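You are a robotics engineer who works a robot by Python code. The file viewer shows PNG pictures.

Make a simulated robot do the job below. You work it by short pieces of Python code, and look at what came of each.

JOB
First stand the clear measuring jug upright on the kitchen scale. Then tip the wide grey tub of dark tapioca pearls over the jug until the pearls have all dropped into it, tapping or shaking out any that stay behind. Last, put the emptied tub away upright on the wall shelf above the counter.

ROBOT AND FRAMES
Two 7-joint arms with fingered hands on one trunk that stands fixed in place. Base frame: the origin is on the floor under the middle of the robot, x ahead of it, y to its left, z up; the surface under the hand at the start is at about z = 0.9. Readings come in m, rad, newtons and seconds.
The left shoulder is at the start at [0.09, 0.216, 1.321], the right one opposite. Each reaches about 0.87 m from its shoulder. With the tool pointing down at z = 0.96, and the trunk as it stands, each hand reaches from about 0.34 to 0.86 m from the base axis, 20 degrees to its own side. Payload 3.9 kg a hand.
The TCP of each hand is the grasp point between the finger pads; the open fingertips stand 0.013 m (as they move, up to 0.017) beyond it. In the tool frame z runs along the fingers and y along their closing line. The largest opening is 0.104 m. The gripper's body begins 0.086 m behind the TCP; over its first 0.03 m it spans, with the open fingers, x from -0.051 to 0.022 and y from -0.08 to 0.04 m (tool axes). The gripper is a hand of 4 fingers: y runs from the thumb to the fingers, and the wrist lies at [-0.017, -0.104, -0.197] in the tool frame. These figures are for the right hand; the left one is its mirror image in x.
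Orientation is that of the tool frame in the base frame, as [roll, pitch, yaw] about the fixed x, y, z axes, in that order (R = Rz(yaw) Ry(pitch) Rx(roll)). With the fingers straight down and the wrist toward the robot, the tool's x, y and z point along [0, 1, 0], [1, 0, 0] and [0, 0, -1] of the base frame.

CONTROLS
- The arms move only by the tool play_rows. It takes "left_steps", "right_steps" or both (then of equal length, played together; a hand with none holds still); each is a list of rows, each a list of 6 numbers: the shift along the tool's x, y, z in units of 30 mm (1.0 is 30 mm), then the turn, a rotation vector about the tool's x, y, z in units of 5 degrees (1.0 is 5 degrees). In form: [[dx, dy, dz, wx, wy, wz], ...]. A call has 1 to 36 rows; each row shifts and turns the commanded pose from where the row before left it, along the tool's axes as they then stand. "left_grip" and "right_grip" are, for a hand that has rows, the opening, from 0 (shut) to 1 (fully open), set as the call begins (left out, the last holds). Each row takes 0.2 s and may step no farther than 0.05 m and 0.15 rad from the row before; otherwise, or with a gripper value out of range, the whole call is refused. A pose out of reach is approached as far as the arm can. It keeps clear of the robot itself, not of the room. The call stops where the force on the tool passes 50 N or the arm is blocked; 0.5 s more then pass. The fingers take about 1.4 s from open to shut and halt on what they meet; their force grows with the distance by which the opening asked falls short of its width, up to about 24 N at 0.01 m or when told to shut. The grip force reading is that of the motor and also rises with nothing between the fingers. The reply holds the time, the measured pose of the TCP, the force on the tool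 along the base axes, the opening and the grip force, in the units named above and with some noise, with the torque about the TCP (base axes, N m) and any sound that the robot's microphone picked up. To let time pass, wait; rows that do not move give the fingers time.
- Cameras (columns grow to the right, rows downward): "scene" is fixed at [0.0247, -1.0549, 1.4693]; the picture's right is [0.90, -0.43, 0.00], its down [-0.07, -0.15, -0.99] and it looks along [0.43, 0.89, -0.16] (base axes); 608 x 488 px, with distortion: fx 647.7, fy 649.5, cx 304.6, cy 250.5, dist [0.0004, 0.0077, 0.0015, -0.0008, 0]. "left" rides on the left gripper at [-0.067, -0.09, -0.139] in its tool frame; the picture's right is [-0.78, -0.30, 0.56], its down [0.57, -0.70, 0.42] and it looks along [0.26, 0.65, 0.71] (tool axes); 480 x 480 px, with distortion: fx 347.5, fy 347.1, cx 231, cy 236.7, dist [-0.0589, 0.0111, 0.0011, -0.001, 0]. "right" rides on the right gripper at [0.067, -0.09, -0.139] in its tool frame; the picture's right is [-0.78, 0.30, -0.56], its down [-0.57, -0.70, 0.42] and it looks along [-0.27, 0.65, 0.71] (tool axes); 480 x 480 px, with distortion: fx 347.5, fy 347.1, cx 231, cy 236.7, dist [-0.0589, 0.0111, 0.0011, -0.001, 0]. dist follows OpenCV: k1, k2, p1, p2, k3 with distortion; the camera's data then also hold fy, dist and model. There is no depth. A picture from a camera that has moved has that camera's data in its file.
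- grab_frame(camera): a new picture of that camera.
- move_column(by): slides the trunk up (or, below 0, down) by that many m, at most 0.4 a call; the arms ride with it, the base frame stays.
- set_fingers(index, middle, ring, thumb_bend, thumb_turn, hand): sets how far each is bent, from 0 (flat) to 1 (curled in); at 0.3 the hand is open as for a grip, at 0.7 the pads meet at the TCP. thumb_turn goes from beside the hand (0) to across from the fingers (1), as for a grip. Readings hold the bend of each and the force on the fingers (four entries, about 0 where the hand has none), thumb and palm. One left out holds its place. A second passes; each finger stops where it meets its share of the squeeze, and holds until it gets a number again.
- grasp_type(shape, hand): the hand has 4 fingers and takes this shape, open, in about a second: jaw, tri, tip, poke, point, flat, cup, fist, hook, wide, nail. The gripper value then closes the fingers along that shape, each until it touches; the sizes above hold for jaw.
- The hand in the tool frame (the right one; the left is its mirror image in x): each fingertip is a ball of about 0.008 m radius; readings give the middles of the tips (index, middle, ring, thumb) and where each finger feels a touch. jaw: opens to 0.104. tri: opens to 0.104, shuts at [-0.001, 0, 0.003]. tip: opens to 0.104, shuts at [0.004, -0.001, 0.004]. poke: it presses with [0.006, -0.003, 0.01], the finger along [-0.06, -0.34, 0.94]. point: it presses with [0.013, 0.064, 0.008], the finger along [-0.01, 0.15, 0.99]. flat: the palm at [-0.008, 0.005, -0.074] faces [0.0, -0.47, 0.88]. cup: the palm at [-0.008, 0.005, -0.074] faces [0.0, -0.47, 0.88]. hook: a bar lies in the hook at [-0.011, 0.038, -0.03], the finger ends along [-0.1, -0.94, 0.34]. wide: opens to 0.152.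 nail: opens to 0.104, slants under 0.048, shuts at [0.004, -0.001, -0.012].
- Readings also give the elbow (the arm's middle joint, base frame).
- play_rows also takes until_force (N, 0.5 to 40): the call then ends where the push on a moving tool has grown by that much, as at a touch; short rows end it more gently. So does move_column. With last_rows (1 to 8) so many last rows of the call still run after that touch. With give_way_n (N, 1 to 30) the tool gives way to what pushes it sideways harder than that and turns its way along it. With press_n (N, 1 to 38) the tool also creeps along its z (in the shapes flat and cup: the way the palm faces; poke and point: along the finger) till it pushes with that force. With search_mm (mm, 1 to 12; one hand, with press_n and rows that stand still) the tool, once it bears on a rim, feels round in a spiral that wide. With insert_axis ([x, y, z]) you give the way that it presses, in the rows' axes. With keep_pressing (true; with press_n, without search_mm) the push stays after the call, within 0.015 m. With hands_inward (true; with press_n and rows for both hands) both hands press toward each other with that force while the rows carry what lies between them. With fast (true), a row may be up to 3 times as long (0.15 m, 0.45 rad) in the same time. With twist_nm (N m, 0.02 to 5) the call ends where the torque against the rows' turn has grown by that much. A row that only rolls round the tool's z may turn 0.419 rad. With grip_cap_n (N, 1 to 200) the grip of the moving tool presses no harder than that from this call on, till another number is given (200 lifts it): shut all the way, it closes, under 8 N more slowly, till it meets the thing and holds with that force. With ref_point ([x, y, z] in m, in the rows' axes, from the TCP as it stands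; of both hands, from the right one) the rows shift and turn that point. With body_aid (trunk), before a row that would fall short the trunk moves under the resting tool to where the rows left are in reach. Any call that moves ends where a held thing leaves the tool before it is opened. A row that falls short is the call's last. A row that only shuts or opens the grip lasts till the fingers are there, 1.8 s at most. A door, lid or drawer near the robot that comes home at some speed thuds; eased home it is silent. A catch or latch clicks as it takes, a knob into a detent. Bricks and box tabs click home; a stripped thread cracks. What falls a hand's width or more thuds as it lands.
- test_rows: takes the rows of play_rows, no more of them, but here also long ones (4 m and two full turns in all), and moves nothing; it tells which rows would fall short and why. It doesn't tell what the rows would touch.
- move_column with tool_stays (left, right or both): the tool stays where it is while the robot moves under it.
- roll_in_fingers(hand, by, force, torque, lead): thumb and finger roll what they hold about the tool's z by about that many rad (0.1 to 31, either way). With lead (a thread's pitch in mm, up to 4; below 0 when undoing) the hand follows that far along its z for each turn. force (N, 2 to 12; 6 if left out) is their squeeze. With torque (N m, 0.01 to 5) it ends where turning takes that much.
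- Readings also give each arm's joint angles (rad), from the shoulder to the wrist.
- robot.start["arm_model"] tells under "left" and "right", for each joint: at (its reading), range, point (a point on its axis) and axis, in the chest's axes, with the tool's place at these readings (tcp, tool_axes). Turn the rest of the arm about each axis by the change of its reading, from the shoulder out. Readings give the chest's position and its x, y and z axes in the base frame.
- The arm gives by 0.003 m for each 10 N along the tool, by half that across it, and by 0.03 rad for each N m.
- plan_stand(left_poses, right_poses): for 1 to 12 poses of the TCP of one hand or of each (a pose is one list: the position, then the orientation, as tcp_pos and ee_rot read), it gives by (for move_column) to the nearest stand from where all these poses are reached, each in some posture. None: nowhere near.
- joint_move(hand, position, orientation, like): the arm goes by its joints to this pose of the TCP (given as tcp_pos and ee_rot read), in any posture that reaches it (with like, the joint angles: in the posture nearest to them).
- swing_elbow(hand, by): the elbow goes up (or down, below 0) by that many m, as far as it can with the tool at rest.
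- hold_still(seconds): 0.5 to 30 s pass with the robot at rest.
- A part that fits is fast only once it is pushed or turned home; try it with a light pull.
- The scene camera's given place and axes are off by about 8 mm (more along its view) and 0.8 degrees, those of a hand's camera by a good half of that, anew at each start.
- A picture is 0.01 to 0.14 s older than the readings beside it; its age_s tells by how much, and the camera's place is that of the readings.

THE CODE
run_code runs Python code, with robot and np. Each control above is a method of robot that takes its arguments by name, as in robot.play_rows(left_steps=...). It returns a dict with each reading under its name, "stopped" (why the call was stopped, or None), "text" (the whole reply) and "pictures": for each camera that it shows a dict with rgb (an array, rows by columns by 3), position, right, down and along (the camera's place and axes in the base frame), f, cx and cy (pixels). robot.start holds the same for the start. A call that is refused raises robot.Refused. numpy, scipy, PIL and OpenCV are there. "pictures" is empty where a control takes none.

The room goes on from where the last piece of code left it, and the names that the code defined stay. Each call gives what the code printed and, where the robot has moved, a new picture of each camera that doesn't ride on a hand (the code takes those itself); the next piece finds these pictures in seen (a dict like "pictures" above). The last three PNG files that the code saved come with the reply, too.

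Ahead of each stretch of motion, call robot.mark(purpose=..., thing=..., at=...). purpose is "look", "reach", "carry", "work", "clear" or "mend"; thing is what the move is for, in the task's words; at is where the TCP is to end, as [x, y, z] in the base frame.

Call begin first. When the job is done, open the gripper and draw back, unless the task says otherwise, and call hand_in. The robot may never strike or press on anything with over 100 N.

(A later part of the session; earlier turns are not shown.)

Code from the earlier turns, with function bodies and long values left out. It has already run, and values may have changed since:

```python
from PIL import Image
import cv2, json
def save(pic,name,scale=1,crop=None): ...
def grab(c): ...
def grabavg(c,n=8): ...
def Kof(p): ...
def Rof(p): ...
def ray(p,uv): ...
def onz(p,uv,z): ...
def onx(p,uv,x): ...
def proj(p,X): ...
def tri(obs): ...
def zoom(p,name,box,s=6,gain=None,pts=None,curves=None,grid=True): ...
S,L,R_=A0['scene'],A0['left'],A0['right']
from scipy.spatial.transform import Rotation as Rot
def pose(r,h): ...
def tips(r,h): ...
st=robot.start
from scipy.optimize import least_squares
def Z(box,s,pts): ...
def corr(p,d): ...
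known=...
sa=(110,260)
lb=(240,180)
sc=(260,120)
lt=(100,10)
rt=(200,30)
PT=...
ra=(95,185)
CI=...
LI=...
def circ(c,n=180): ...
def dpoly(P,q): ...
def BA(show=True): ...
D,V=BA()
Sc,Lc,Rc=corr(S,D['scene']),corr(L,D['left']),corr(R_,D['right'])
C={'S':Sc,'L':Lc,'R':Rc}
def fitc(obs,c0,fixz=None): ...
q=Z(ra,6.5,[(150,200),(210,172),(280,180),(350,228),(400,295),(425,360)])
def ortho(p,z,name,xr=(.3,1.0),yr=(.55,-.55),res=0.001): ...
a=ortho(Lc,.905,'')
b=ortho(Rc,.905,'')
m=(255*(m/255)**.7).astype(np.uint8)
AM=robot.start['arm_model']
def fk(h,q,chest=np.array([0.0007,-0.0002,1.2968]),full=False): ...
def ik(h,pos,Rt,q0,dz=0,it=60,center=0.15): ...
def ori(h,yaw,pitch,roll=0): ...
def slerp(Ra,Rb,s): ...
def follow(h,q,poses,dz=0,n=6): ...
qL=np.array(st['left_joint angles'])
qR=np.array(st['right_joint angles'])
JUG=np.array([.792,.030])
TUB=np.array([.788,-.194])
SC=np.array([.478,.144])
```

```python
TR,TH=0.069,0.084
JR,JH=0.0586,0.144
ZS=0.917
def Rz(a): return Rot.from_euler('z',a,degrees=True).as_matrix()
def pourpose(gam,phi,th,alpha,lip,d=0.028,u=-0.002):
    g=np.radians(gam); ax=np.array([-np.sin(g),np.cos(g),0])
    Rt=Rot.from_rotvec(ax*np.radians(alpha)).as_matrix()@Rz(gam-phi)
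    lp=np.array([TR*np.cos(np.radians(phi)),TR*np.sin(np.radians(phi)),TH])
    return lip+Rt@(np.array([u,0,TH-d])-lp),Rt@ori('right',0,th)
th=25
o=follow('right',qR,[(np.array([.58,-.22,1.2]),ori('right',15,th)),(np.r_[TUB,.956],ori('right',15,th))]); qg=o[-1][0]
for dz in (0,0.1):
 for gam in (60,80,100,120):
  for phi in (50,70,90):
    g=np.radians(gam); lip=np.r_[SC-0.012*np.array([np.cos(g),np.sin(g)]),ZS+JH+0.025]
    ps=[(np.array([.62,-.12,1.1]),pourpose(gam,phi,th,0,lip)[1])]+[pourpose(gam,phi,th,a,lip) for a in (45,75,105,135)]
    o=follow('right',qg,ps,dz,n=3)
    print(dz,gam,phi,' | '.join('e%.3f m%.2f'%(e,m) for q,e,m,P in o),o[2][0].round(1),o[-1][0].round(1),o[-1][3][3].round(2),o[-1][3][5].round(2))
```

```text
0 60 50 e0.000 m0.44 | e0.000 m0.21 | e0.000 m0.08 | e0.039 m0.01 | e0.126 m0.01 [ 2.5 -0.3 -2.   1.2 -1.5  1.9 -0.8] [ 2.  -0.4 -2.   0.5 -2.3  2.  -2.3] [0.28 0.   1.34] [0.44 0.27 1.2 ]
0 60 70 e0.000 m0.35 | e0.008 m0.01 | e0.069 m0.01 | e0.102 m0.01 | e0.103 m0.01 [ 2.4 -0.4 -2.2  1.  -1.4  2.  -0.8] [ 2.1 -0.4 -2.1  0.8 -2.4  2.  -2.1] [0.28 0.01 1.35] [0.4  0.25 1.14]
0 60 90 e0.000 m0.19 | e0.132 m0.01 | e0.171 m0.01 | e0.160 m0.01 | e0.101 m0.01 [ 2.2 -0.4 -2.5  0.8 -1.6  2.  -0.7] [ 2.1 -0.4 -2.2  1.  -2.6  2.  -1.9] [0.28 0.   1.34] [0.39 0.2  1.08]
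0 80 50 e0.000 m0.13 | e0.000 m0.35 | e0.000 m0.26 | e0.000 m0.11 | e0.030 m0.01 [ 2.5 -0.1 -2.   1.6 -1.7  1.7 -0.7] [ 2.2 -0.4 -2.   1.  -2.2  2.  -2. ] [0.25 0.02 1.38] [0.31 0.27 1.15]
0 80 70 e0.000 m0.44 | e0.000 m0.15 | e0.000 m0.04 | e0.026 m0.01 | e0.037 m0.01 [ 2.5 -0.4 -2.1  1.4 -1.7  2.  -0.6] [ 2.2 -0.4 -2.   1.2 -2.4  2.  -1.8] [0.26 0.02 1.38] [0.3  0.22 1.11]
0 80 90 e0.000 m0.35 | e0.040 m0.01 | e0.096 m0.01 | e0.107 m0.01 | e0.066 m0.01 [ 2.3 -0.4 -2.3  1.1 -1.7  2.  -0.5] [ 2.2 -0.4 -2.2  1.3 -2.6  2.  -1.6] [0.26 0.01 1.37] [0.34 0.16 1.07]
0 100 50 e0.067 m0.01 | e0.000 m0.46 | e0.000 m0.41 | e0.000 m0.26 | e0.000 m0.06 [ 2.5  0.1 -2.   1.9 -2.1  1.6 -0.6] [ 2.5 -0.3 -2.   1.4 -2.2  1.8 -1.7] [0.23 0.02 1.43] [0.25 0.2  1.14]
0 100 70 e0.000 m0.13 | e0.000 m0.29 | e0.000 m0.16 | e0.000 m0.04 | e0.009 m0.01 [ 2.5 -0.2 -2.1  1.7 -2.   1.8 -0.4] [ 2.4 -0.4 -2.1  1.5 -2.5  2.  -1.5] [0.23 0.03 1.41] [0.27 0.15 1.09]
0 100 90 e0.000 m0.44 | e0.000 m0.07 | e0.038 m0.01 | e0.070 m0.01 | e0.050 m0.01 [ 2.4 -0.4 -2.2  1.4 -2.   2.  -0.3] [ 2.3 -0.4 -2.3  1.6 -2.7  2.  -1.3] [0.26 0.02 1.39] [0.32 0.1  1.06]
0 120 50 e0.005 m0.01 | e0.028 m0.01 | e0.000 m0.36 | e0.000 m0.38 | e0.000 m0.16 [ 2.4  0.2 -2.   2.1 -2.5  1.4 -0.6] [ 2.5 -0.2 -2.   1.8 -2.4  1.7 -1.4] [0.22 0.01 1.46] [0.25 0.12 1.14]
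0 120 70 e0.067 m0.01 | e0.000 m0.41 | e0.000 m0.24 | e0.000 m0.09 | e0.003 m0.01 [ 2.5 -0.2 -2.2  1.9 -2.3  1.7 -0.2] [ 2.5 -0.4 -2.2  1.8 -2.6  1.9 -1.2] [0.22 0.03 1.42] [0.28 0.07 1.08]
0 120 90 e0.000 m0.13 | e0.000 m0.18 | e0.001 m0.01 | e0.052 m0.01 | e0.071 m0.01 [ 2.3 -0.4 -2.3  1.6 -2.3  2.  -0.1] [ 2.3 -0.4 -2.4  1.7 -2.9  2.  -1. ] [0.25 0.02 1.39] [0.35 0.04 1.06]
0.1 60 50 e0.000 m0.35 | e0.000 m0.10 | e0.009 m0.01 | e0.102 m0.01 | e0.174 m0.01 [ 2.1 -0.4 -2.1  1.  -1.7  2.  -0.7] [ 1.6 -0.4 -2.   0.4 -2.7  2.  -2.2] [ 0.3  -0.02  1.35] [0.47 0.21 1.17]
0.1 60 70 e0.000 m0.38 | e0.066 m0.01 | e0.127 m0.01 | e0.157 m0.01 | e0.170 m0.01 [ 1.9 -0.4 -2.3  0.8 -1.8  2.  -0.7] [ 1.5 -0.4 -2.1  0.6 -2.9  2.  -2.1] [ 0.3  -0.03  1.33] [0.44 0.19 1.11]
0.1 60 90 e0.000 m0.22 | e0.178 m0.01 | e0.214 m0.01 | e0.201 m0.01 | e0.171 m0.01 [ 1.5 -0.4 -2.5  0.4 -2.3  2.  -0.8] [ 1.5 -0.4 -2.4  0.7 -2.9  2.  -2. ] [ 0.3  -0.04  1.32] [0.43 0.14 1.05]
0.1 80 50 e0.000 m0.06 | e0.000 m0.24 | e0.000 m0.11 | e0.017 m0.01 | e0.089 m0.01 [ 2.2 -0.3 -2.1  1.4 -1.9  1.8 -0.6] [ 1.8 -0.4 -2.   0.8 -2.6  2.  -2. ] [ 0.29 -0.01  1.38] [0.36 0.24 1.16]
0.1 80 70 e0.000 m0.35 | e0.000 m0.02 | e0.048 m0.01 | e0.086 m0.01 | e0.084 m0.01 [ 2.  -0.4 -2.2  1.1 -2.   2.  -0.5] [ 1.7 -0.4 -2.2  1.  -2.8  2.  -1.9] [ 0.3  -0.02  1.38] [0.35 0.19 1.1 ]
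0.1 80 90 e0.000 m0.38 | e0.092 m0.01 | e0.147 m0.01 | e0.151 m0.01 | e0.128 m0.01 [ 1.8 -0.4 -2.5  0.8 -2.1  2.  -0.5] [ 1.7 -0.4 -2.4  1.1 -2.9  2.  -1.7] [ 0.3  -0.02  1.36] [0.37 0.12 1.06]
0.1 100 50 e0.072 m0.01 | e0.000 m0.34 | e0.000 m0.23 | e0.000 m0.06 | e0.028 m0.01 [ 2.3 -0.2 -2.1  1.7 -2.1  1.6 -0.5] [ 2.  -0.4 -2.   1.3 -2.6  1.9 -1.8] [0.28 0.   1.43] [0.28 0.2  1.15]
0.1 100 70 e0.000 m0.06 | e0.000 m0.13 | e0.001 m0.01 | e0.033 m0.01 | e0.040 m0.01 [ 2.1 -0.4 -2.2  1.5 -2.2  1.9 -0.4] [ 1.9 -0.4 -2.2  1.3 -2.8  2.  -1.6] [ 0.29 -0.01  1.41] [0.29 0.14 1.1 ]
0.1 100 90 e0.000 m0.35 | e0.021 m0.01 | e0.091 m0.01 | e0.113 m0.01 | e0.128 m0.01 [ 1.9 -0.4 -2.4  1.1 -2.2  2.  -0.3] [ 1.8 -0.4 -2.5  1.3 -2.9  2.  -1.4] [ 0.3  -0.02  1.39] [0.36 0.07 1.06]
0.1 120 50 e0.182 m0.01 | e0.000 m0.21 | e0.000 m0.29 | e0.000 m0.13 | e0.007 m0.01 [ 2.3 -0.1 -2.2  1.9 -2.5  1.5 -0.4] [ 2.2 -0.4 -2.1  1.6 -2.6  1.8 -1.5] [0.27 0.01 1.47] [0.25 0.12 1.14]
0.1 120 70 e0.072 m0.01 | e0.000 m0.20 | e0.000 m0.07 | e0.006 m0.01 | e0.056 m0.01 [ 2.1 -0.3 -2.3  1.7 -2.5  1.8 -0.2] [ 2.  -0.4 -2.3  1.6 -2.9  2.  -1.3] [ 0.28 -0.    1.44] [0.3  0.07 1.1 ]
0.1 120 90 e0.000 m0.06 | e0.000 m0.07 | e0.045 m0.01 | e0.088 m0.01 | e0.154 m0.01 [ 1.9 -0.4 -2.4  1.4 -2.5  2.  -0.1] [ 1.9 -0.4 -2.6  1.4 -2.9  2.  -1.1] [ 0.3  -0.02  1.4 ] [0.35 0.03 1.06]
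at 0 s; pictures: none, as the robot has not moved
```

```python
for dz in (-0.2,-0.1,0):
 for gam in (90,105,120,135):
  for phi in (20,35,50):
    g=np.radians(gam); lip=np.r_[SC-0.012*np.array([np.cos(g),np.sin(g)]),ZS+JH+0.025]
    ps=[(np.array([.62,-.08,1.1]),ori('right',40,th))]+[pourpose(gam,phi,th,a,lip) for a in (50,80,110,135)]
    o=follow('right',qg,ps,dz,n=3)
    print(dz,gam,phi,' | '.join('e%.3f m%.2f'%(e,m) for q,e,m,P in o[1:]),o[2][0].round(1),o[-1][0].round(1),o[-1][3][3].round(2),o[-1][3][5].round(2))
```

```text
-0.2 90 20 e0.000 m0.57 | e0.000 m0.39 | e0.000 m0.25 | e0.000 m0.16 [ 2.5  0.6 -1.6  1.6 -1.7  1.6 -1.7] [ 2.6 -0.1 -1.8  0.9 -1.7  1.8 -2.6] [ 0.21 -0.01  1.29] [0.32 0.31 1.21]
-0.2 90 35 e0.000 m0.48 | e0.000 m0.35 | e0.000 m0.27 | e0.000 m0.23 [ 2.5  0.5 -1.6  1.7 -1.8  1.7 -1.5] [ 2.7 -0.  -1.8  1.2 -1.9  1.8 -2.3] [ 0.2  -0.02  1.32] [0.29 0.28 1.17]
-0.2 90 50 e0.000 m0.33 | e0.000 m0.27 | e0.000 m0.25 | e0.000 m0.25 [ 2.6  0.4 -1.7  1.7 -1.9  1.7 -1.2] [ 2.7  0.  -1.8  1.4 -2.   1.7 -2.1] [ 0.2  -0.03  1.33] [0.27 0.24 1.14]
-0.2 105 20 e0.000 m0.57 | e0.000 m0.56 | e0.000 m0.39 | e0.000 m0.31 [ 2.3  0.7 -1.5  1.7 -1.8  1.4 -1.9] [ 2.6  0.1 -1.7  1.2 -1.8  1.7 -2.5] [ 0.22 -0.05  1.33] [0.28 0.26 1.21]
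-0.2 105 35 e0.000 m0.45 | e0.000 m0.52 | e0.000 m0.39 | e0.000 m0.30 [ 2.4  0.7 -1.6  1.9 -2.   1.5 -1.6] [ 2.7  0.1 -1.7  1.5 -2.   1.6 -2.2] [ 0.21 -0.07  1.35] [0.26 0.22 1.17]
-0.2 105 50 e0.000 m0.41 | e0.000 m0.42 | e0.000 m0.33 | e0.000 m0.27 [ 2.5  0.6 -1.7  1.9 -2.1  1.6 -1.3] [ 2.7  0.2 -1.8  1.7 -2.2  1.6 -2. ] [ 0.21 -0.08  1.36] [0.25 0.18 1.14]
-0.2 120 20 e0.000 m0.65 | e0.000 m0.73 | e0.000 m0.50 | e0.000 m0.35 [ 2.2  0.8 -1.4  1.8 -1.8  1.2 -2.1] [ 2.6  0.3 -1.7  1.6 -2.   1.6 -2.4] [ 0.23 -0.1   1.36] [0.26 0.21 1.21]
-0.2 120 35 e0.000 m0.48 | e0.000 m0.56 | e0.000 m0.48 | e0.000 m0.34 [ 2.3  0.9 -1.5  2.  -2.1  1.3 -1.7] [ 2.6  0.3 -1.7  1.8 -2.2  1.5 -2.2] [ 0.23 -0.12  1.37] [0.25 0.16 1.17]
-0.2 120 50 e0.000 m0.35 | e0.000 m0.42 | e0.000 m0.42 | e0.000 m0.31 [ 2.4  0.8 -1.6  2.1 -2.3  1.4 -1.4] [ 2.7  0.4 -1.7  2.  -2.4  1.5 -1.9] [ 0.22 -0.13  1.37] [0.25 0.12 1.14]
-0.2 135 20 e0.000 m0.53 | e0.000 m0.63 | e0.000 m0.58 | e0.000 m0.39 [ 2.1  0.9 -1.4  1.8 -1.7  1.  -2.4] [ 2.6  0.5 -1.6  1.8 -2.1  1.4 -2.4] [ 0.24 -0.16  1.37] [0.25 0.15 1.21]
-0.2 135 35 e0.000 m0.59 | e0.000 m0.53 | e0.000 m0.49 | e0.000 m0.41 [ 2.2  1.  -1.4  2.  -2.1  1.  -1.9] [ 2.6  0.5 -1.6  2.  -2.4  1.4 -2.1] [ 0.24 -0.18  1.37] [0.25 0.1  1.17]
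-0.2 135 50 e0.000 m0.40 | e0.000 m0.34 | e0.000 m0.22 | e0.000 m0.14 [ 2.1  1.  -1.4  2.2 -2.5  1.1 -1.5] [ 2.6  0.6 -1.8  2.2 -2.7  1.4 -1.8] [ 0.24 -0.18  1.38] [0.26 0.06 1.14]
-0.1 90 20 e0.000 m0.45 | e0.000 m0.46 | e0.000 m0.29 | e0.000 m0.14 [ 2.4  0.5 -1.7  1.7 -1.7  1.5 -1.5] [ 2.5 -0.3 -1.9  0.9 -1.7  1.8 -2.4] [0.23 0.01 1.35] [0.32 0.31 1.21]
-0.1 90 35 e0.000 m0.45 | e0.000 m0.40 | e0.000 m0.29 | e0.000 m0.19 [ 2.5  0.4 -1.8  1.8 -1.8  1.6 -1.2] [ 2.6 -0.2 -1.9  1.2 -1.9  1.8 -2.1] [0.22 0.   1.37] [0.29 0.28 1.17]
-0.1 90 50 e0.000 m0.37 | e0.000 m0.30 | e0.000 m0.24 | e0.000 m0.20 [ 2.6  0.2 -1.9  1.8 -1.9  1.7 -1. ] [ 2.6 -0.2 -1.9  1.4 -2.   1.8 -1.9] [0.21 0.   1.38] [0.27 0.24 1.14]
-0.1 105 20 e0.000 m0.45 | e0.000 m0.62 | e0.000 m0.43 | e0.000 m0.32 [ 2.3  0.6 -1.6  1.8 -1.9  1.4 -1.6] [ 2.6 -0.1 -1.8  1.3 -1.8  1.7 -2.3] [ 0.23 -0.02  1.39] [0.28 0.26 1.21]
-0.1 105 35 e0.000 m0.36 | e0.000 m0.54 | e0.000 m0.42 | e0.000 m0.34 [ 2.4  0.6 -1.7  1.9 -2.1  1.5 -1.3] [ 2.6 -0.  -1.8  1.5 -2.   1.7 -2. ] [ 0.22 -0.03  1.41] [0.26 0.22 1.17]
-0.1 105 50 e0.000 m0.38 | e0.000 m0.43 | e0.000 m0.35 | e0.000 m0.31 [ 2.5  0.4 -1.8  2.  -2.2  1.6 -1. ] [ 2.6 -0.1 -1.9  1.7 -2.2  1.7 -1.8] [ 0.21 -0.02  1.41] [0.25 0.18 1.14]
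-0.1 120 20 e0.000 m0.54 | e0.000 m0.61 | e0.000 m0.55 | e0.000 m0.40 [ 2.2  0.8 -1.6  1.9 -2.   1.2 -1.8] [ 2.6  0.1 -1.8  1.6 -2.   1.6 -2.2] [ 0.24 -0.06  1.42] [0.26 0.21 1.21]
-0.1 120 35 e0.000 m0.37 | e0.000 m0.45 | e0.000 m0.49 | e0.000 m0.36 [ 2.2  0.7 -1.6  2.1 -2.3  1.3 -1.5] [ 2.6  0.1 -1.8  1.8 -2.2  1.6 -1.9] [ 0.23 -0.06  1.43] [0.25 0.16 1.17]
-0.1 120 50 e0.000 m0.30 | e0.000 m0.38 | e0.000 m0.38 | e0.000 m0.30 [ 2.4  0.6 -1.8  2.1 -2.5  1.4 -1. ] [ 2.7  0.1 -1.9  1.9 -2.4  1.6 -1.6] [ 0.21 -0.05  1.43] [0.25 0.12 1.14]
-0.1 135 20 e0.000 m0.70 | e0.000 m0.61 | e0.000 m0.60 | e0.000 m0.42 [ 2.1  0.9 -1.6  1.9 -2.   0.9 -2.1] [ 2.5  0.3 -1.7  1.9 -2.2  1.4 -2.1] [ 0.25 -0.1   1.44] [0.25 0.15 1.21]
-0.1 135 35 e0.000 m0.48 | e0.000 m0.41 | e0.000 m0.38 | e0.000 m0.38 [ 2.   0.9 -1.5  2.1 -2.4  1.  -1.7] [ 2.6  0.3 -1.8  2.  -2.5  1.5 -1.8] [ 0.24 -0.1   1.45] [0.25 0.1  1.17]
-0.1 135 50 e0.000 m0.12 | e0.000 m0.07 | e0.000 m0.13 | e0.000 m0.18 [ 2.1  0.8 -1.7  2.2 -2.8  1.2 -1.2] [ 2.7  0.1 -2.   2.1 -2.7  1.6 -1.4] [ 0.21 -0.07  1.45] [0.26 0.06 1.14]
0 90 20 e0.000 m0.44 | e0.000 m0.54 | e0.000 m0.33 | e0.010 m0.01 [ 2.3  0.3 -1.8  1.7 -1.8  1.5 -1.3] [ 2.3 -0.4 -1.9  0.8 -1.9  1.9 -2.3] [0.25 0.02 1.39] [0.32 0.31 1.21]
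0 90 35 e0.000 m0.49 | e0.000 m0.44 | e0.000 m0.27 | e0.000 m0.01 [ 2.4  0.2 -1.9  1.7 -1.9  1.6 -1. ] [ 2.4 -0.4 -1.9  1.1 -2.   1.8 -2. ] [0.24 0.02 1.4 ] [0.29 0.28 1.17]
0 90 50 e0.000 m0.41 | e0.000 m0.32 | e0.000 m0.16 | e0.004 m0.01 [ 2.5 -0.  -2.   1.7 -1.9  1.7 -0.8] [ 2.4 -0.4 -2.   1.2 -2.1  1.9 -1.8] [0.23 0.03 1.41] [0.27 0.24 1.14]
0 105 20 e0.000 m0.42 | e0.000 m0.65 | e0.000 m0.47 | e0.000 m0.13 [ 2.2  0.5 -1.8  1.9 -2.   1.3 -1.4] [ 2.4 -0.3 -1.9  1.2 -1.9  1.7 -2.1] [0.25 0.01 1.43] [0.28 0.26 1.21]
0 105 35 e0.000 m0.39 | e0.000 m0.58 | e0.000 m0.40 | e0.000 m0.13 [ 2.4  0.3 -1.9  1.9 -2.1  1.4 -1. ] [ 2.5 -0.3 -1.9  1.4 -2.1  1.7 -1.9] [0.24 0.01 1.44] [0.26 0.22 1.17]
0 105 50 e0.000 m0.47 | e0.000 m0.43 | e0.000 m0.26 | e0.000 m0.09 [ 2.5  0.1 -2.   1.9 -2.2  1.6 -0.7] [ 2.5 -0.3 -2.   1.5 -2.2  1.8 -1.6] [0.23 0.02 1.44] [0.25 0.18 1.14]
0 120 20 e0.000 m0.50 | e0.000 m0.57 | e0.000 m0.61 | e0.000 m0.27 [ 2.1  0.6 -1.7  1.9 -2.2  1.1 -1.6] [ 2.5 -0.1 -1.9  1.5 -2.1  1.6 -2. ] [ 0.25 -0.02  1.47] [0.26 0.21 1.21]
0 120 35 e0.000 m0.20 | e0.000 m0.43 | e0.000 m0.52 | e0.000 m0.24 [ 2.3  0.5 -1.9  2.1 -2.4  1.3 -1.1] [ 2.5 -0.2 -1.9  1.7 -2.2  1.6 -1.7] [ 0.24 -0.01  1.47] [0.25 0.16 1.17]
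0 120 50 e0.000 m0.22 | e0.000 m0.42 | e0.000 m0.35 | e0.000 m0.16 [ 2.5  0.2 -2.   2.  -2.4  1.4 -0.6] [ 2.5 -0.2 -2.   1.8 -2.4  1.7 -1.4] [0.22 0.01 1.46] [0.25 0.12 1.14]
0 135 20 e0.000 m0.60 | e0.000 m0.54 | e0.000 m0.55 | e0.000 m0.39 [ 2.   0.8 -1.7  2.  -2.3  0.9 -1.8] [ 2.5 -0.  -1.9  1.8 -2.3  1.5 -1.9] [ 0.25 -0.04  1.49] [0.25 0.15 1.21]
0 135 35 e0.000 m0.13 | e0.000 m0.13 | e0.000 m0.28 | e0.000 m0.33 [ 1.9  0.8 -1.6  2.1 -2.7  1.1 -1.5] [ 2.5 -0.1 -1.9  1.9 -2.5  1.5 -1.6] [ 0.24 -0.02  1.49] [0.25 0.1  1.17]
0 135 50 e0.031 m0.01 | e0.000 m0.09 | e0.000 m0.21 | e0.000 m0.18 [ 2.5  0.2 -2.2  2.1 -2.8  1.3 -0.5] [ 2.6 -0.2 -2.1  2.  -2.6  1.7 -1.2] [0.21 0.01 1.47] [0.26 0.06 1.14]
at 0 s; pictures: none, as the robot has not moved
```

```python
from scipy.interpolate import CubicSpline, PchipInterpolator
from scipy.spatial.transform import RotationSpline
def path(p0,R0,wps,v=0.03,w=0.10,n=None,ease=0.25):
    """smooth poses through waypoints; v m/row, w rad/row at cruise"""
    P=np.array([p0]+[a for a,b in wps]); Rs=[R0]+[b for a,b in wps]
    seg=[max(np.linalg.norm(P[i+1]-P[i])/v,Rot.from_matrix(Rs[i+1]@Rs[i].T).magnitude()/w,1e-3) for i in range(len(wps))]
    T=np.r_[0,np.cumsum(seg)]
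    fp=PchipInterpolator(T,P) if len(T)>2 else (lambda t: P[0]+np.outer(t/T[-1],P[1]-P[0]))
    rv=np.array([Rot.from_matrix(r@Rs[-1].T).as_rotvec() for r in Rs])
    fr=PchipInterpolator(T,rv) if len(T)>2 else (lambda t: rv[0]+np.outer(t/T[-1],rv[1]-rv[0]))
    if n is None: n=max(2,int(np.ceil(T[-1]/(1-ease))))
    s=(np.arange(n)+.5)/n; sp=np.minimum(1,np.minimum(s,1-s)/ease) if ease>0 else np.ones(n); t=np.cumsum(sp)/sp.sum()*T[-1]
    return [(p,Rot.from_rotvec(r).as_matrix()@Rs[-1]) for p,r in zip(fp(t),fr(t))]
def rows(p0,R0,poses):
    out=[]
    for p,Rm in poses:
        out.append(list(np.r_[R0.T@(p-p0)/.03,np.degrees(Rot.from_matrix(R0.T@Rm).as_rotvec())/5].round(5))); p0,R0=p,Rm
    return [[float(x) for x in r] for r in out]
def chk(rw):
    a=np.array(rw); return len(a),round(np.linalg.norm(a[:,:3],axis=1).max()*.03,4),round(np.radians(np.linalg.norm(a[:,3:],axis=1).max()*5),3)
for pitch in (40,50,60):
  for y0,y1 in ((-20,5),(-30,0),(-30,-15)):
    Rg=ori('left',y0,pitch); pg=np.r_[JUG,1.017]
    ps=[(pg-0.13*Rg[:,2],Rg),(pg,Rg),(np.array([.62,.03,1.11]),ori('left',(y0+y1)/2,pitch)),(np.r_[SC,1.034],ori('left',y1,pitch))]
    o=follow('left',qL,ps)
    print(pitch,y0,y1,' | '.join('e%.3f m%.2f'%(e,m) for q,e,m,P in o),o[1][0].round(1),o[-1][0].round(1),o[-1][3][3].round(2),o[-1][3][5].round(2))
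    p0,R0=pose(st,'left')
    print('   ',robot.test_rows(left_steps=rows(p0,R0,ps))['text'])
```

```text
40 -20 5 e0.000 m0.50 | e0.000 m0.63 | e0.000 m0.51 | e0.000 m0.40 [ 1.6  0.3 -1.9  0.8 -2.2  1.  -0.3] [ 2.   0.5 -2.2  2.  -1.9  1.6  0.7] [0.36 0.21 1.43] [0.33 0.03 1.15]
    every row is in reach
left fingertips at the last pose, as now bent (base frame): [[0.483, 0.203, 1.041], [0.469, 0.203, 1.023], [0.451, 0.201, 1.007], [0.484, 0.084, 1.034]]
40 -30 0 e0.000 m0.37 | e0.000 m0.55 | e0.000 m0.58 | e0.000 m0.39 [ 1.6  0.4 -1.9  0.9 -2.3  0.9 -0.3] [ 2.   0.5 -2.2  2.1 -2.   1.6  0.7] [0.36 0.22 1.44] [0.32 0.04 1.15]
    every row is in reach
left fingertips at the last pose, as now bent (base frame): [[0.488, 0.202, 1.041], [0.474, 0.203, 1.023], [0.456, 0.203, 1.007], [0.479, 0.083, 1.034]]
40 -30 -15 e0.000 m0.37 | e0.000 m0.55 | e0.000 m0.63 | e0.000 m0.29 [ 1.6  0.4 -1.9  0.9 -2.3  0.9 -0.3] [ 2.   0.6 -2.2  2.2 -2.3  1.5  0.6] [0.35 0.25 1.44] [0.3  0.08 1.15]
    every row is in reach
left fingertips at the last pose, as now bent (base frame): [[0.503, 0.198, 1.041], [0.49, 0.202, 1.023], [0.472, 0.207, 1.007], [0.464, 0.085, 1.034]]
50 -20 5 e0.000 m0.70 | e0.000 m0.58 | e0.000 m0.51 | e0.000 m0.44 [ 1.6  0.2 -1.8  0.6 -2.1  1.  -0.6] [ 2.   0.6 -2.1  2.  -1.9  1.6  0.5] [0.36 0.25 1.43] [0.35 0.03 1.17]
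    every row is in reach
left fingertips at the last pose, as now bent (base frame): [[0.484, 0.203, 1.039], [0.467, 0.203, 1.024], [0.447, 0.201, 1.011], [0.484, 0.084, 1.033]]
50 -30 0 e0.000 m0.62 | e0.000 m0.73 | e0.000 m0.57 | e0.000 m0.45 [ 1.6  0.3 -1.8  0.8 -2.1  0.9 -0.7] [ 2.   0.7 -2.1  2.  -1.9  1.6  0.5] [0.35 0.26 1.43] [0.34 0.04 1.17]
    every row is in reach
left fingertips at the last pose, as now bent (base frame): [[0.49, 0.202, 1.039], [0.473, 0.203, 1.024], [0.452, 0.203, 1.012], [0.479, 0.083, 1.033]]
50 -30 -15 e0.000 m0.62 | e0.000 m0.73 | e0.000 m0.64 | e0.000 m0.31 [ 1.6  0.3 -1.8  0.8 -2.1  0.9 -0.7] [ 1.9  0.8 -2.1  2.2 -2.2  1.5  0.3] [0.34 0.3  1.43] [0.32 0.08 1.17]
    every row is in reach
left fingertips at the last pose, as now bent (base frame): [[0.504, 0.197, 1.039], [0.488, 0.203, 1.024], [0.468, 0.208, 1.012], [0.463, 0.085, 1.033]]
60 -20 5 e0.000 m0.67 | e0.000 m0.28 | e0.000 m0.48 | e0.000 m0.45 [ 1.6  0.1 -1.7  0.3 -2.   1.1 -1. ] [ 1.9  0.7 -2.   1.9 -1.8  1.6  0.3] [0.35 0.28 1.43] [0.37 0.03 1.2 ]
    every row is in reach
left fingertips at the last pose, as now bent (base frame): [[0.485, 0.203, 1.037], [0.466, 0.202, 1.025], [0.443, 0.2, 1.017], [0.484, 0.084, 1.033]]
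60 -30 0 e0.000 m0.78 | e0.000 m0.54 | e0.000 m0.54 | e0.000 m0.46 [ 1.6  0.3 -1.8  0.6 -2.   1.  -1. ] [ 1.9  0.8 -2.   2.  -1.9  1.5  0.2] [0.35 0.29 1.43] [0.37 0.04 1.2 ]
    every row is in reach
left fingertips at the last pose, as now bent (base frame): [[0.49, 0.202, 1.037], [0.471, 0.203, 1.025], [0.448, 0.203, 1.017], [0.479, 0.083, 1.033]]
60 -30 -15 e0.000 m0.78 | e0.000 m0.54 | e0.000 m0.61 | e0.000 m0.37 [ 1.6  0.3 -1.8  0.6 -2.   1.  -1. ] [ 1.9  0.9 -2.   2.1 -2.1  1.5  0.1] [0.34 0.33 1.43] [0.34 0.07 1.2 ]
    every row is in reach
left fingertips at the last pose, as now bent (base frame): [[0.505, 0.197, 1.037], [0.487, 0.203, 1.025], [0.465, 0.209, 1.016], [0.463, 0.085, 1.033]]
at 0 s; pictures: scene
```

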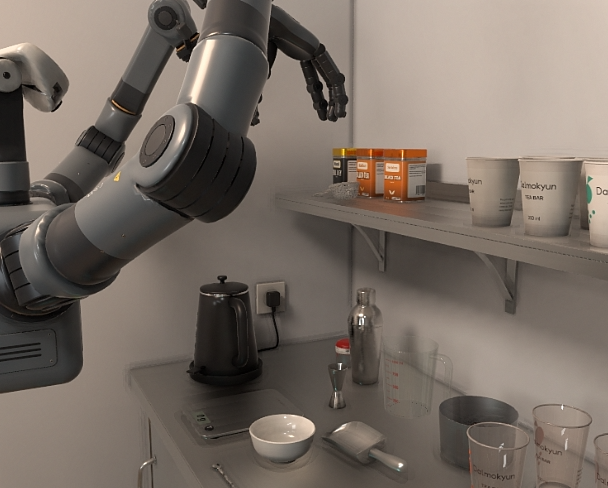

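```python
OBS={'shaker':(.797,.218,.042,1.122),'jigger':(.667,.1165,.023,.99),'kettle':(.52,.427,.093,1.147),'kettleh':(.515,.30,.025,1.11),
 'bowl':(.467,-.043,.061,.955),'scoop1':(.597,-.04,.045,.945),'scoop2':(.6,-.1,.047,.945),'scooph':(.61,-.17,.02,.94),'scooph2':(.615,-.21,.015,.94),
 'cup1':(.679,-.365,.046,1.034),'cup2':(.821,-.354,.046,1.034),'cup3':(.82,-.475,.046,1.034),'tub':(.788,-.194,.0693,.984),'jug':(.792,.03,.059,1.044),'jugh':(.826,-.059,.015,1.035)}
BOX={'shelf':([.697,-1,1.297],[.96,.56,1.329]),'counter':([.3,-1,0],[1,.56,.9]),'scale':([.343,.06,.9],[.568,.228,.917]),'wall':([.951,-1,0],[2,1,3]),'side':([0,.545,0],[1,1,3]),
 'tin':([.83,.125,1.329],[.93,.42,1.45]),'sieve':([.73,.2,1.329],[.82,.45,1.37]),'pcups':([.714,-.6,1.329],[.93,-.193,1.44])}
def handsph(h,wide=True):
    s=[]; yt,zt=(.086,-.013) if wide else (.066,0)
    for x in (.012,-.011,-.036):
        for t in np.linspace(0,1,6): s.append([x,.032+(yt-.032)*min(1,t*1.25),-.092+(zt+.092)*t,.012])
    for t in np.linspace(0,1,6): s.append([0,-.045-(yt-.045)*min(1,t*1.3),-.1+(zt+.1)*t,.026-.015*t])
    s+=[[-.013,0,-.113,.042],[-.015,-.04,-.135,.045],[-.017,-.07,-.16,.042],[-.017,-.104,-.197,.05],[.067,-.09,-.139,.035]]
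    s=np.array(s)
    if h=='left': s[:,0]*=-1
    return s
def clear(pts,rad,skip=()):
    out={}
    for k,(x,y,r,z) in OBS.items():
        if k in skip: continue
        a=np.hypot(pts[:,0]-x,pts[:,1]-y)-r; b=pts[:,2]-z
        out[k]=(np.where((a<0)&(b<0),np.maximum(a,b),np.hypot(np.maximum(a,0),np.maximum(b,0)))-rad).min()
    for k,(lo,hi) in BOX.items():
        if k in skip: continue
        d=np.maximum(np.array(lo)-pts,pts-np.array(hi)); out[k]=(np.linalg.norm(np.maximum(d,0),axis=1)+np.minimum(d.max(1),0)-rad).min()
    return out
def audit(h,q,poses,dz=0,held=None,skip=(),wide=True,lim=.05):
    worst={}; hs=handsph(h,wide); mm=9; ee=0
    for i,(p,Rm) in enumerate(poses):
        q,e,m,P=ik(h,p,Rm,q,dz,it=22); mm=min(mm,m); ee=max(ee,e)
        pts=p+hs[:,:3]@Rm.T; rad=hs[:,3]
        fa=np.array([P[5]+(P[3]-P[5])*t for t in np.linspace(0,1,6)])
        groups={'hand':(pts,rad),'arm':(fa,np.linspace(.05,.07,6))}
        if held is not None: groups['held']=(p+held@Rm.T,np.zeros(len(held)))
        for g,(a,b) in groups.items():
            for k,v in clear(a,b,skip).items():
                if v<worst.get((g,k),(9,))[0]: worst[(g,k)]=(round(float(v),3),i)
    print('ik err %.3f margin %.2f'%(ee,mm),{k:v for k,v in worst.items() if v[0]<lim}); return q
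RgL=ori('left',-30,45); pgL=np.r_[JUG,1.015]
p0,R0=pose(st,'left')
preL=pgL-0.11*RgL[:,2]
ps1=path(p0,R0,[(np.array([.55,.14,1.28]),ori('left',-45,55)),(preL,RgL)],v=.034,w=.12)
rw1=rows(p0,R0,ps1); print(chk(rw1))
q=audit('left',qL,ps1)
q=audit('left',q,path(preL,RgL,[(pgL,RgL)],v=.015))
print(robot.test_rows(left_steps=rw1)['text'])
```

```text
(22, np.float64(0.0343), np.float64(0.137))
ik err 0.000 margin 0.16 {('hand', 'shaker'): (0.025, 21), ('arm', 'side'): (0.008, 7)}
ik err 0.000 margin 0.59 {('hand', 'shaker'): (0.025, 0), ('hand', 'jug'): (0.008, 9)}
every row is in reach
left fingertips at the last pose, as now bent (base frame): [[0.764, 0.114, 1.099], [0.751, 0.123, 1.082], [0.734, 0.133, 1.068], [0.696, 0.016, 1.092]]
at 0 s; pictures: scene
```

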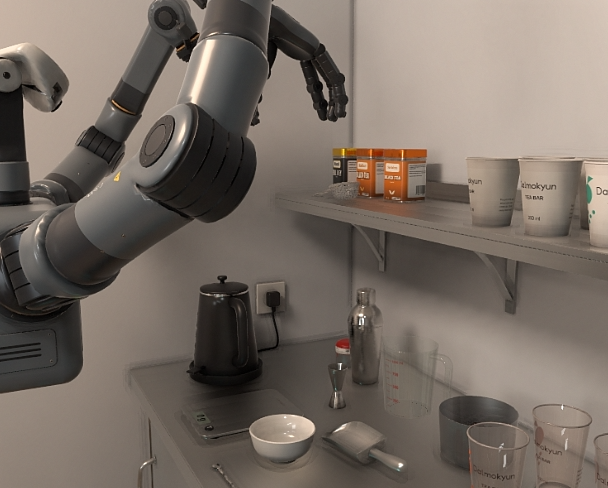

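```python
print('side wall',onz(Lc,(208,285),.9),onz(Lc,(268,470),.9),onz(Sc,(300,341.5),.9),onz(Sc,(160,364.5),.9))
def elb(h,q,poses,dz=0,center=.15):
    E=[]
    for p,Rm in poses:
        q,e,m,P=ik(h,p,Rm,q,dz,it=22,center=center); E.append(P[3])
    return np.array(E),q
preL=pgL-0.10*RgL[:,2]
for wp in ([(np.array([.55,.14,1.28]),ori('left',-45,55))],
           [(np.array([.57,.08,1.38]),ori('left',-45,65)),(np.array([.63,.07,1.21]),ori('left',-30,50))],
           [(np.array([.58,.07,1.40]),ori('left',-55,75)),(np.array([.62,.06,1.20]),ori('left',-30,52))],
           [(np.array([.58,.08,1.42]),ori('left',-40,60)),(np.array([.63,.07,1.21]),ori('left',-25,47))]):
    ps=path(p0,R0,wp+[(preL,RgL)],v=.034,w=.11)
    print(chk(rows(p0,R0,ps)))
    for c in (0,.15): 
        E,q=elb('left',qL,ps,center=c); print('  ',c,E[:,1].max().round(3),E[-1],q.round(2))
    audit('left',qL,ps)
```

```text
side wall [0.952  0.5534 0.9   ] [0.4688 0.554  0.9   ] [0.7837 0.5545 0.9   ] [0.3796 0.543  0.9   ]
(23, np.float64(0.0346), np.float64(0.125))
   0 0.47 [0.3515 0.3317 1.2531] [ 1.2   0.71 -1.07  1.46 -2.71  1.32 -0.77]
   0.15 0.467 [0.3654 0.2852 1.3848] [ 1.75  0.7  -1.83  1.39 -2.28  1.05 -0.39]
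ik err 0.000 margin 0.16 {('hand', 'shaker'): (0.025, 22), ('arm', 'side'): (0.008, 7)}
(25, np.float64(0.0358), np.float64(0.113))
   0 0.425 [0.355  0.3309 1.2696] [ 1.26  0.73 -1.16  1.45 -2.66  1.3  -0.72]
   0.15 0.433 [0.3653 0.2843 1.386 ] [ 1.75  0.7  -1.84  1.39 -2.27  1.05 -0.39]
ik err 0.000 margin 0.15 {('hand', 'shaker'): (0.025, 24), ('hand', 'shelf'): (0.031, 14), ('arm', 'side'): (0.042, 0)}
(23, np.float64(0.0372), np.float64(0.122))
   0 0.425 [0.355  0.3309 1.2698] [ 1.26  0.73 -1.16  1.45 -2.66  1.3  -0.72]
   0.15 0.433 [0.3653 0.2843 1.386 ] [ 1.75  0.7  -1.84  1.39 -2.27  1.05 -0.39]
ik err 0.000 margin 0.16 {('hand', 'shaker'): (0.025, 22), ('hand', 'shelf'): (0.028, 11), ('arm', 'side'): (0.042, 0)}
(27, np.float64(0.0396), np.float64(0.119))
   0 0.426 [0.356  0.3304 1.275 ] [ 1.28  0.73 -1.19  1.45 -2.64  1.29 -0.71]
   0.15 0.433 [0.3653 0.2838 1.3866] [ 1.76  0.69 -1.84  1.39 -2.27  1.05 -0.38]
ik err 0.000 margin 0.15 {('hand', 'shaker'): (0.025, 26), ('hand', 'shelf'): (0.033, 16), ('arm', 'side'): (0.042, 0)}
at 0 s; pictures: none, as the robot has not moved
```

```python
def show(r,h=None):
    for l in r['text'].split('\n'):
        if h is None or not l.startswith('left' if h=='right' else 'right'): print(l)
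robot.mark(purpose='reach',thing='clear measuring jug',at=[float(v) for v in pgL])
r=robot.grasp_type(shape='wide',hand='left')
print(r['left_fingertips'],r['left_width'],r['left_bend'])
p0,R0=pose(r,'left')
ps=path(p0,R0,[(np.array([.56,.08,1.38]),ori('left',-48,68)),(np.array([.62,.07,1.21]),ori('left',-30,50)),(preL,RgL)],v=.036,w=.12)
rw=rows(p0,R0,ps); print(chk(rw))
r=robot.play_rows(left_steps=rw); show(r,'left')
print(preL,Rot.from_matrix(RgL).as_euler('xyz'))
def gc(c,n=4): return corr(grabavg(c,n),D[c])
L1=gc('left');R1=gc('right');S1=gc('scene')
jr=[.792,.03,1.044,.0586]; jb=[.792,.03,.902,.041]
zoom(L1,'a.png',(0,0,480,480),2.4,'auto',pts=proj(L1,tips(r,'left')),curves=[proj(L1,circ(jr)),proj(L1,circ(jb))])
zoom(R1,'b.png',(0,60,240,300),4,0.8,pts=proj(R1,tips(r,'left')))
zoom(S1,'c.png',(220,200,480,440),4.5,0.7,pts=proj(S1,tips(r,'left')))
```

```text
[[-0.0151, 0.0815, -0.0136], [0.0105, 0.0837, -0.0114], [0.0375, 0.079, -0.013], [-0.0005, -0.0824, -0.0134]] 0.1496 [0.15, 0.16, 0.16, 0.01, 0.96]
(23, np.float64(0.0371), np.float64(0.116))
time: 5.9
left_tcp_pos: [0.7315, 0.0637, 1.086]
left_ee_rot: [3.141, 0.784, 2.616]
left_ft_force: [0.1, 0.5, -0.1]
left_torque: [-0.01, 0.0, 0.0]
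left_width: 0.151
left_gripper_force: 0.1
left_shape: wide
left_bend: [0.14, 0.15, 0.13, 0.0, 0.96]
left_finger forces: [0.0, 0.0, 0.1, 0.0, 0.0, 0.1]
left_fingertips: [[-0.0154, 0.0836, -0.0144], [0.011, 0.0836, -0.0132], [0.0369, 0.0838, -0.0168], [0.0004, -0.083, -0.0139]]
left_joint angles: [1.389, 0.744, -1.339, 1.429, -2.559, 1.237, -0.628]
left_elbow: [0.3628, 0.3248, 1.3066]
left joints allow a turn about the tool's z of: [0.524, -5.236]
trunk travel left (down, up): [-0.75, 0.19]
chest position: [-0.0004, -0.0003, 1.2989]
chest axes: [[1.0, 0.0, -0.0002], [0.0, 1.0, 0.0001], [0.0002, -0.0001, 1.0]]
[0.7308 0.0654 1.0857] [-3.1416  0.7854  2.618 ]
at 6 s; pictures: scene, a.png, b.png, c.png
```

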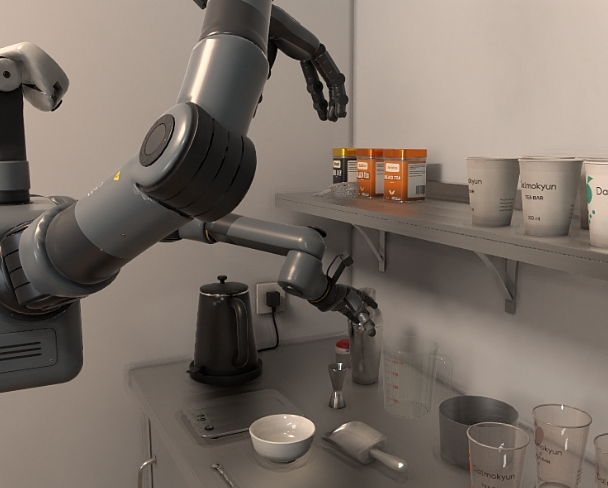

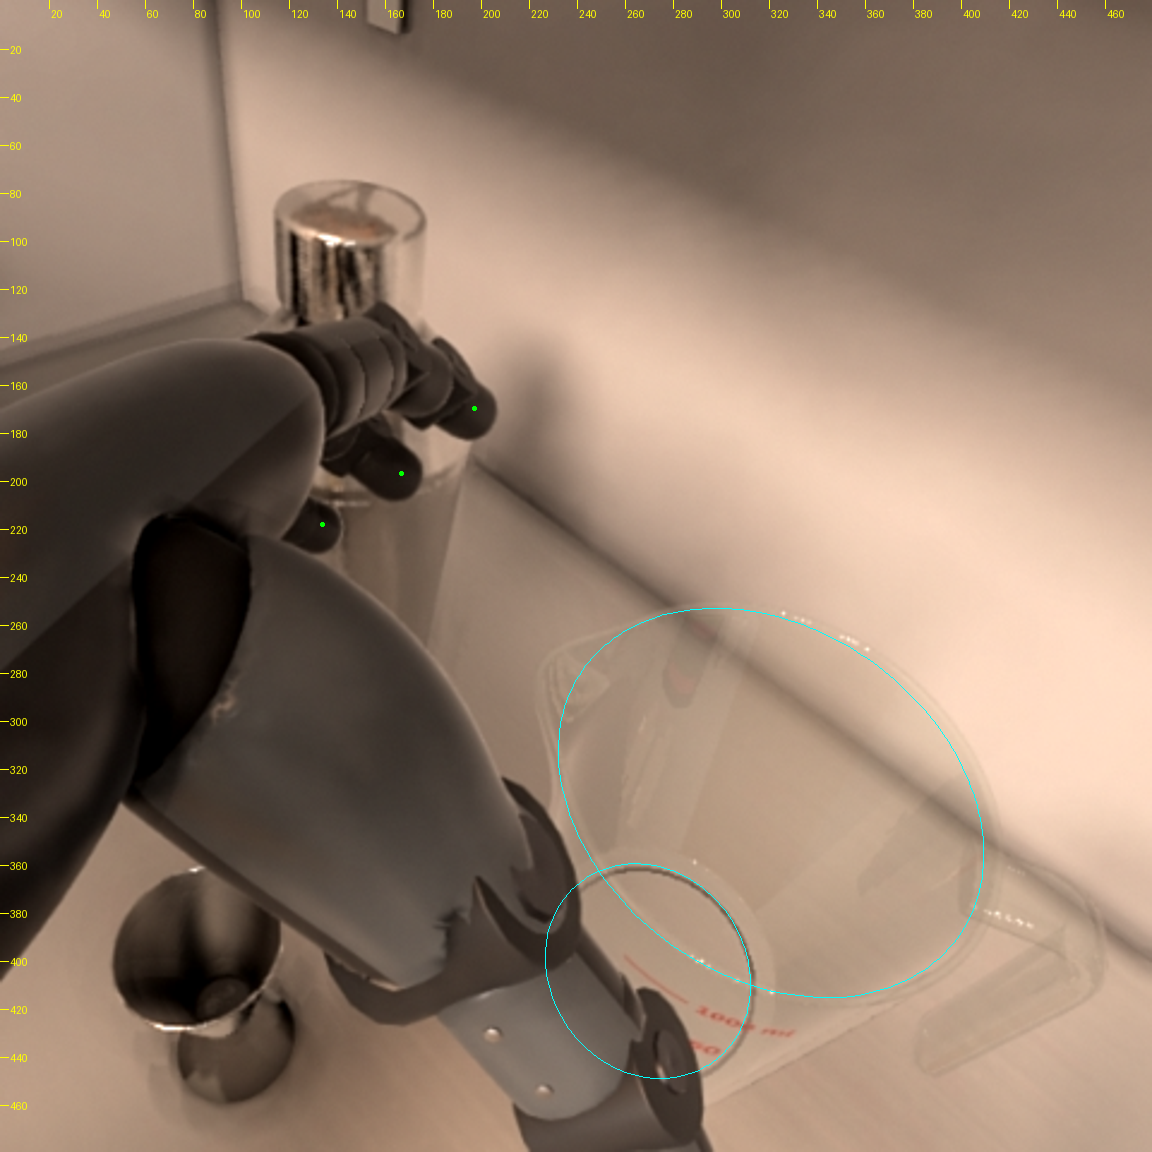

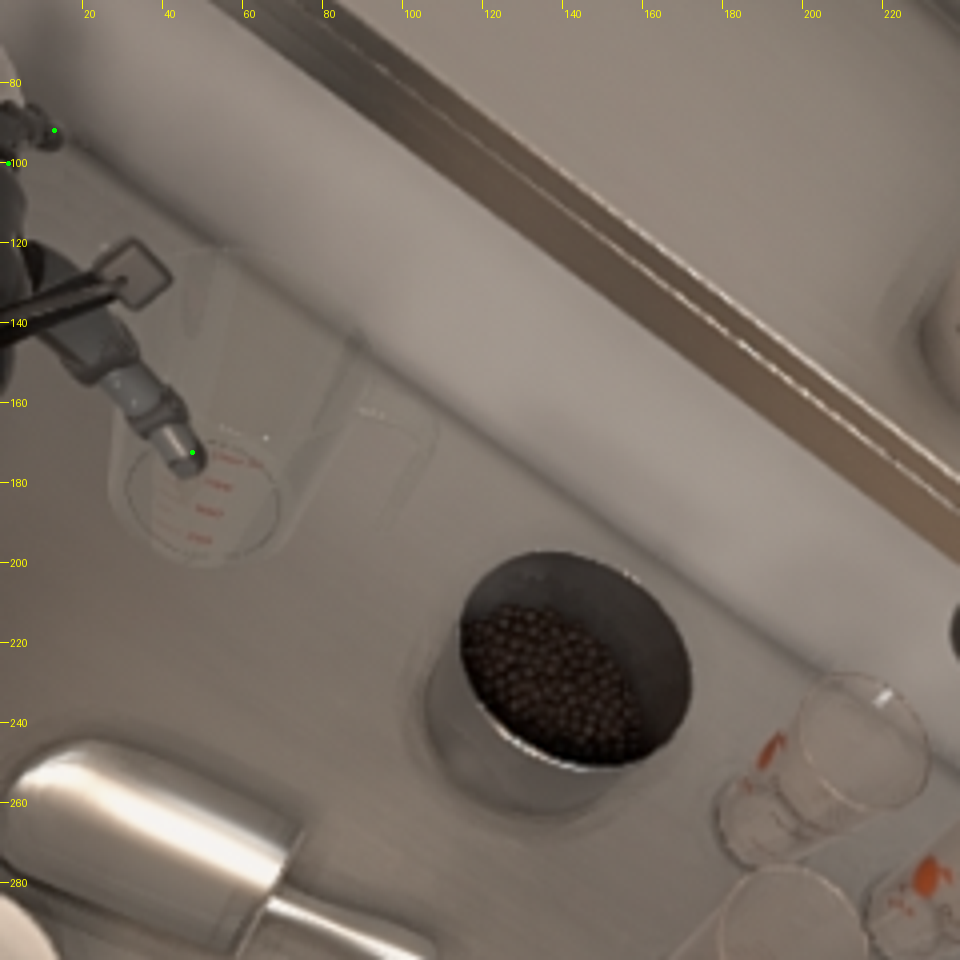

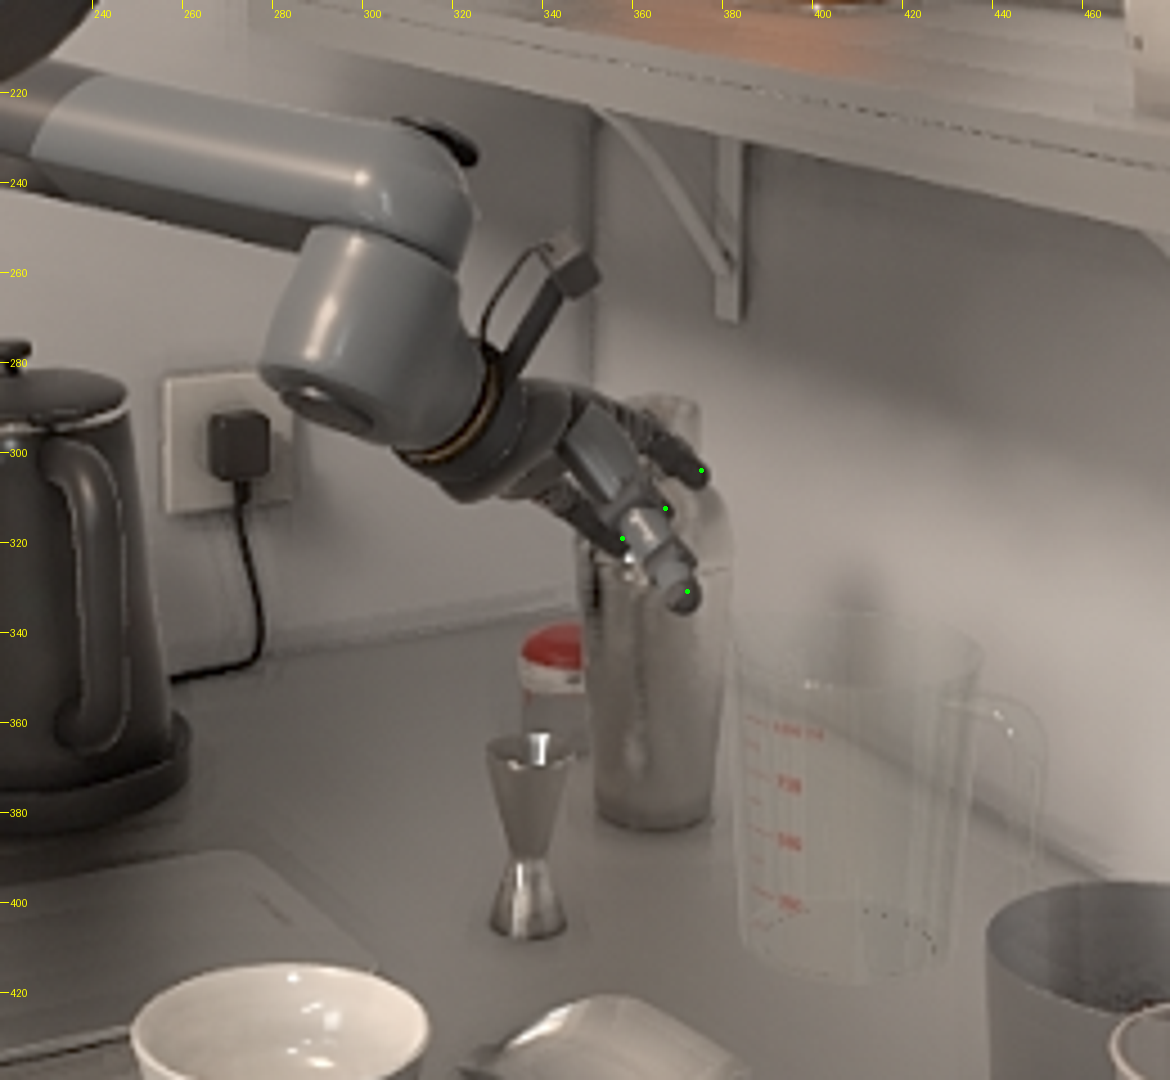

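```python
pL,RL=pose(r,'left')
b0=(0,0)
print('rim',fitc([(L1,Z(b0,2.4,[(700,603),(790,610),(880,650),(965,730),(1000,850),(975,945),(900,1000),(770,995),(690,962),(590,868),(556,780)]))],jr,1.044))
print('bottom',fitc([(L1,Z(b0,2.4,[(580,890),(640,868),(700,890),(742,940),(753,990),(740,1040),(700,1076)]))],jb,.902))
sp=onz(L1,Z(b0,2.4,[(543,660)])[0],1.044); print('spout',sp,RgL.T@(sp-pgL))
for nm,a,b,c in [('IP',(682,552),(170,402),(672,1063)),('MCP',(650,495),(125,348),(540,860))]:
    X,e=tri([(S1,Z((220,200),4.5,[a])[0]),(R1,Z((0,60),4,[b])[0]),(L1,Z(b0,2.4,[c])[0])]); print(nm,RL.T@(X-pL),e)
def onplane(p,uv,pt,n):
    o,d=ray(p,uv); return o+d*((pt-o)@n)/(d@n)
print('thumb inner edge',[(RL.T@(onplane(L1,uv,pL,RL[:,0])-pL)).round(3) for uv in Z(b0,2.4,[(250,540),(350,590),(430,665),(500,770),(545,810),(580,900),(620,975),(690,1040),(705,1140)])])
print('thumb outer edge',[(RL.T@(onplane(L1,uv,pL,RL[:,0])-pL)).round(3) for uv in Z(b0,2.4,[(130,800),(330,965),(400,1022),(520,1110)])])
```

```text
rim (array([0.7946, 0.0292, 1.044 , 0.062 ]), np.float64(1.0231772733673488))
bottom (array([0.7912, 0.0281, 0.902 , 0.0408]), np.float64(0.1429993779773164))
spout [0.7719 0.0969 1.044 ] [ 0.0155  0.0479 -0.0565]
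IP [-0.008  -0.067  -0.0251] [0.0008, 0.0027, 0.0029]
MCP [-0.0116 -0.0465 -0.0484] [0.0007, 0.0025, 0.0026]
thumb inner edge [array([ 0.   ,  0.006, -0.077]), array([-0.   ,  0.008, -0.057]), array([ 0.  , -0.  , -0.04]), array([ 0.   , -0.018, -0.027]), array([-0.   , -0.023, -0.016]), array([ 0.   , -0.039, -0.014]), array([-0.   , -0.051, -0.009]), array([-0.   , -0.061,  0.007]), array([ 0.   , -0.076, -0.001])]
thumb outer edge [array([ 0.   , -0.041, -0.095]), array([ 0.   , -0.055, -0.072]), array([-0.   , -0.06 , -0.063]), array([ 0.   , -0.069, -0.045])]
at 6 s; pictures: none, as the robot has not moved
```

```python
R1=gc('right',10);S1=gc('scene',10)
pts={}
for nm,a,b,c in [('IP',(670,556),(162,410),(605,1078)),('PP',(650,528),(135,385),(540,1005)),('MCP',(630,497),(105,355),(475,928)),('MC',(605,455),(62,310),(330,772))]:
    X,e=tri([(S1,Z((220,200),4.5,[a])[0]),(R1,Z((0,60),4,[b])[0]),(L1,Z(b0,2.4,[c])[0])]); pts[nm]=X; print(nm,RL.T@(X-pL),e,'dist to cam',np.linalg.norm(X-L1['position']).round(3))
allp=np.r_[np.array(list(pts.values())),tips(r,'left')]
zoom(R1,'a.png',(0,75,70,190),10,0.7,pts=proj(R1,allp))
zoom(S1,'b.png',(295,265,390,345),12,0.6,pts=proj(S1,allp))
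print(np.array(r['left_fingertips']))
```

```text
IP [-0.0021 -0.0669 -0.0273] [0.0001, 0.0002, 0.0002] dist to cam 0.128
PP [-0.0031 -0.0588 -0.0406] [0.0002, 0.0006, 0.0005] dist to cam 0.117
MCP [-0.0053 -0.0511 -0.0554] [0.0003, 0.0016, 0.0017] dist to cam 0.107
MC [-0.0069 -0.0367 -0.075 ] [0.0014, 0.0016, 0.0005] dist to cam 0.098
[[-0.0154  0.0836 -0.0144]
 [ 0.011   0.0836 -0.0132]
 [ 0.0369  0.0838 -0.0168]
 [ 0.0004 -0.083  -0.0139]]
at 6 s; pictures: a.png, b.png
```

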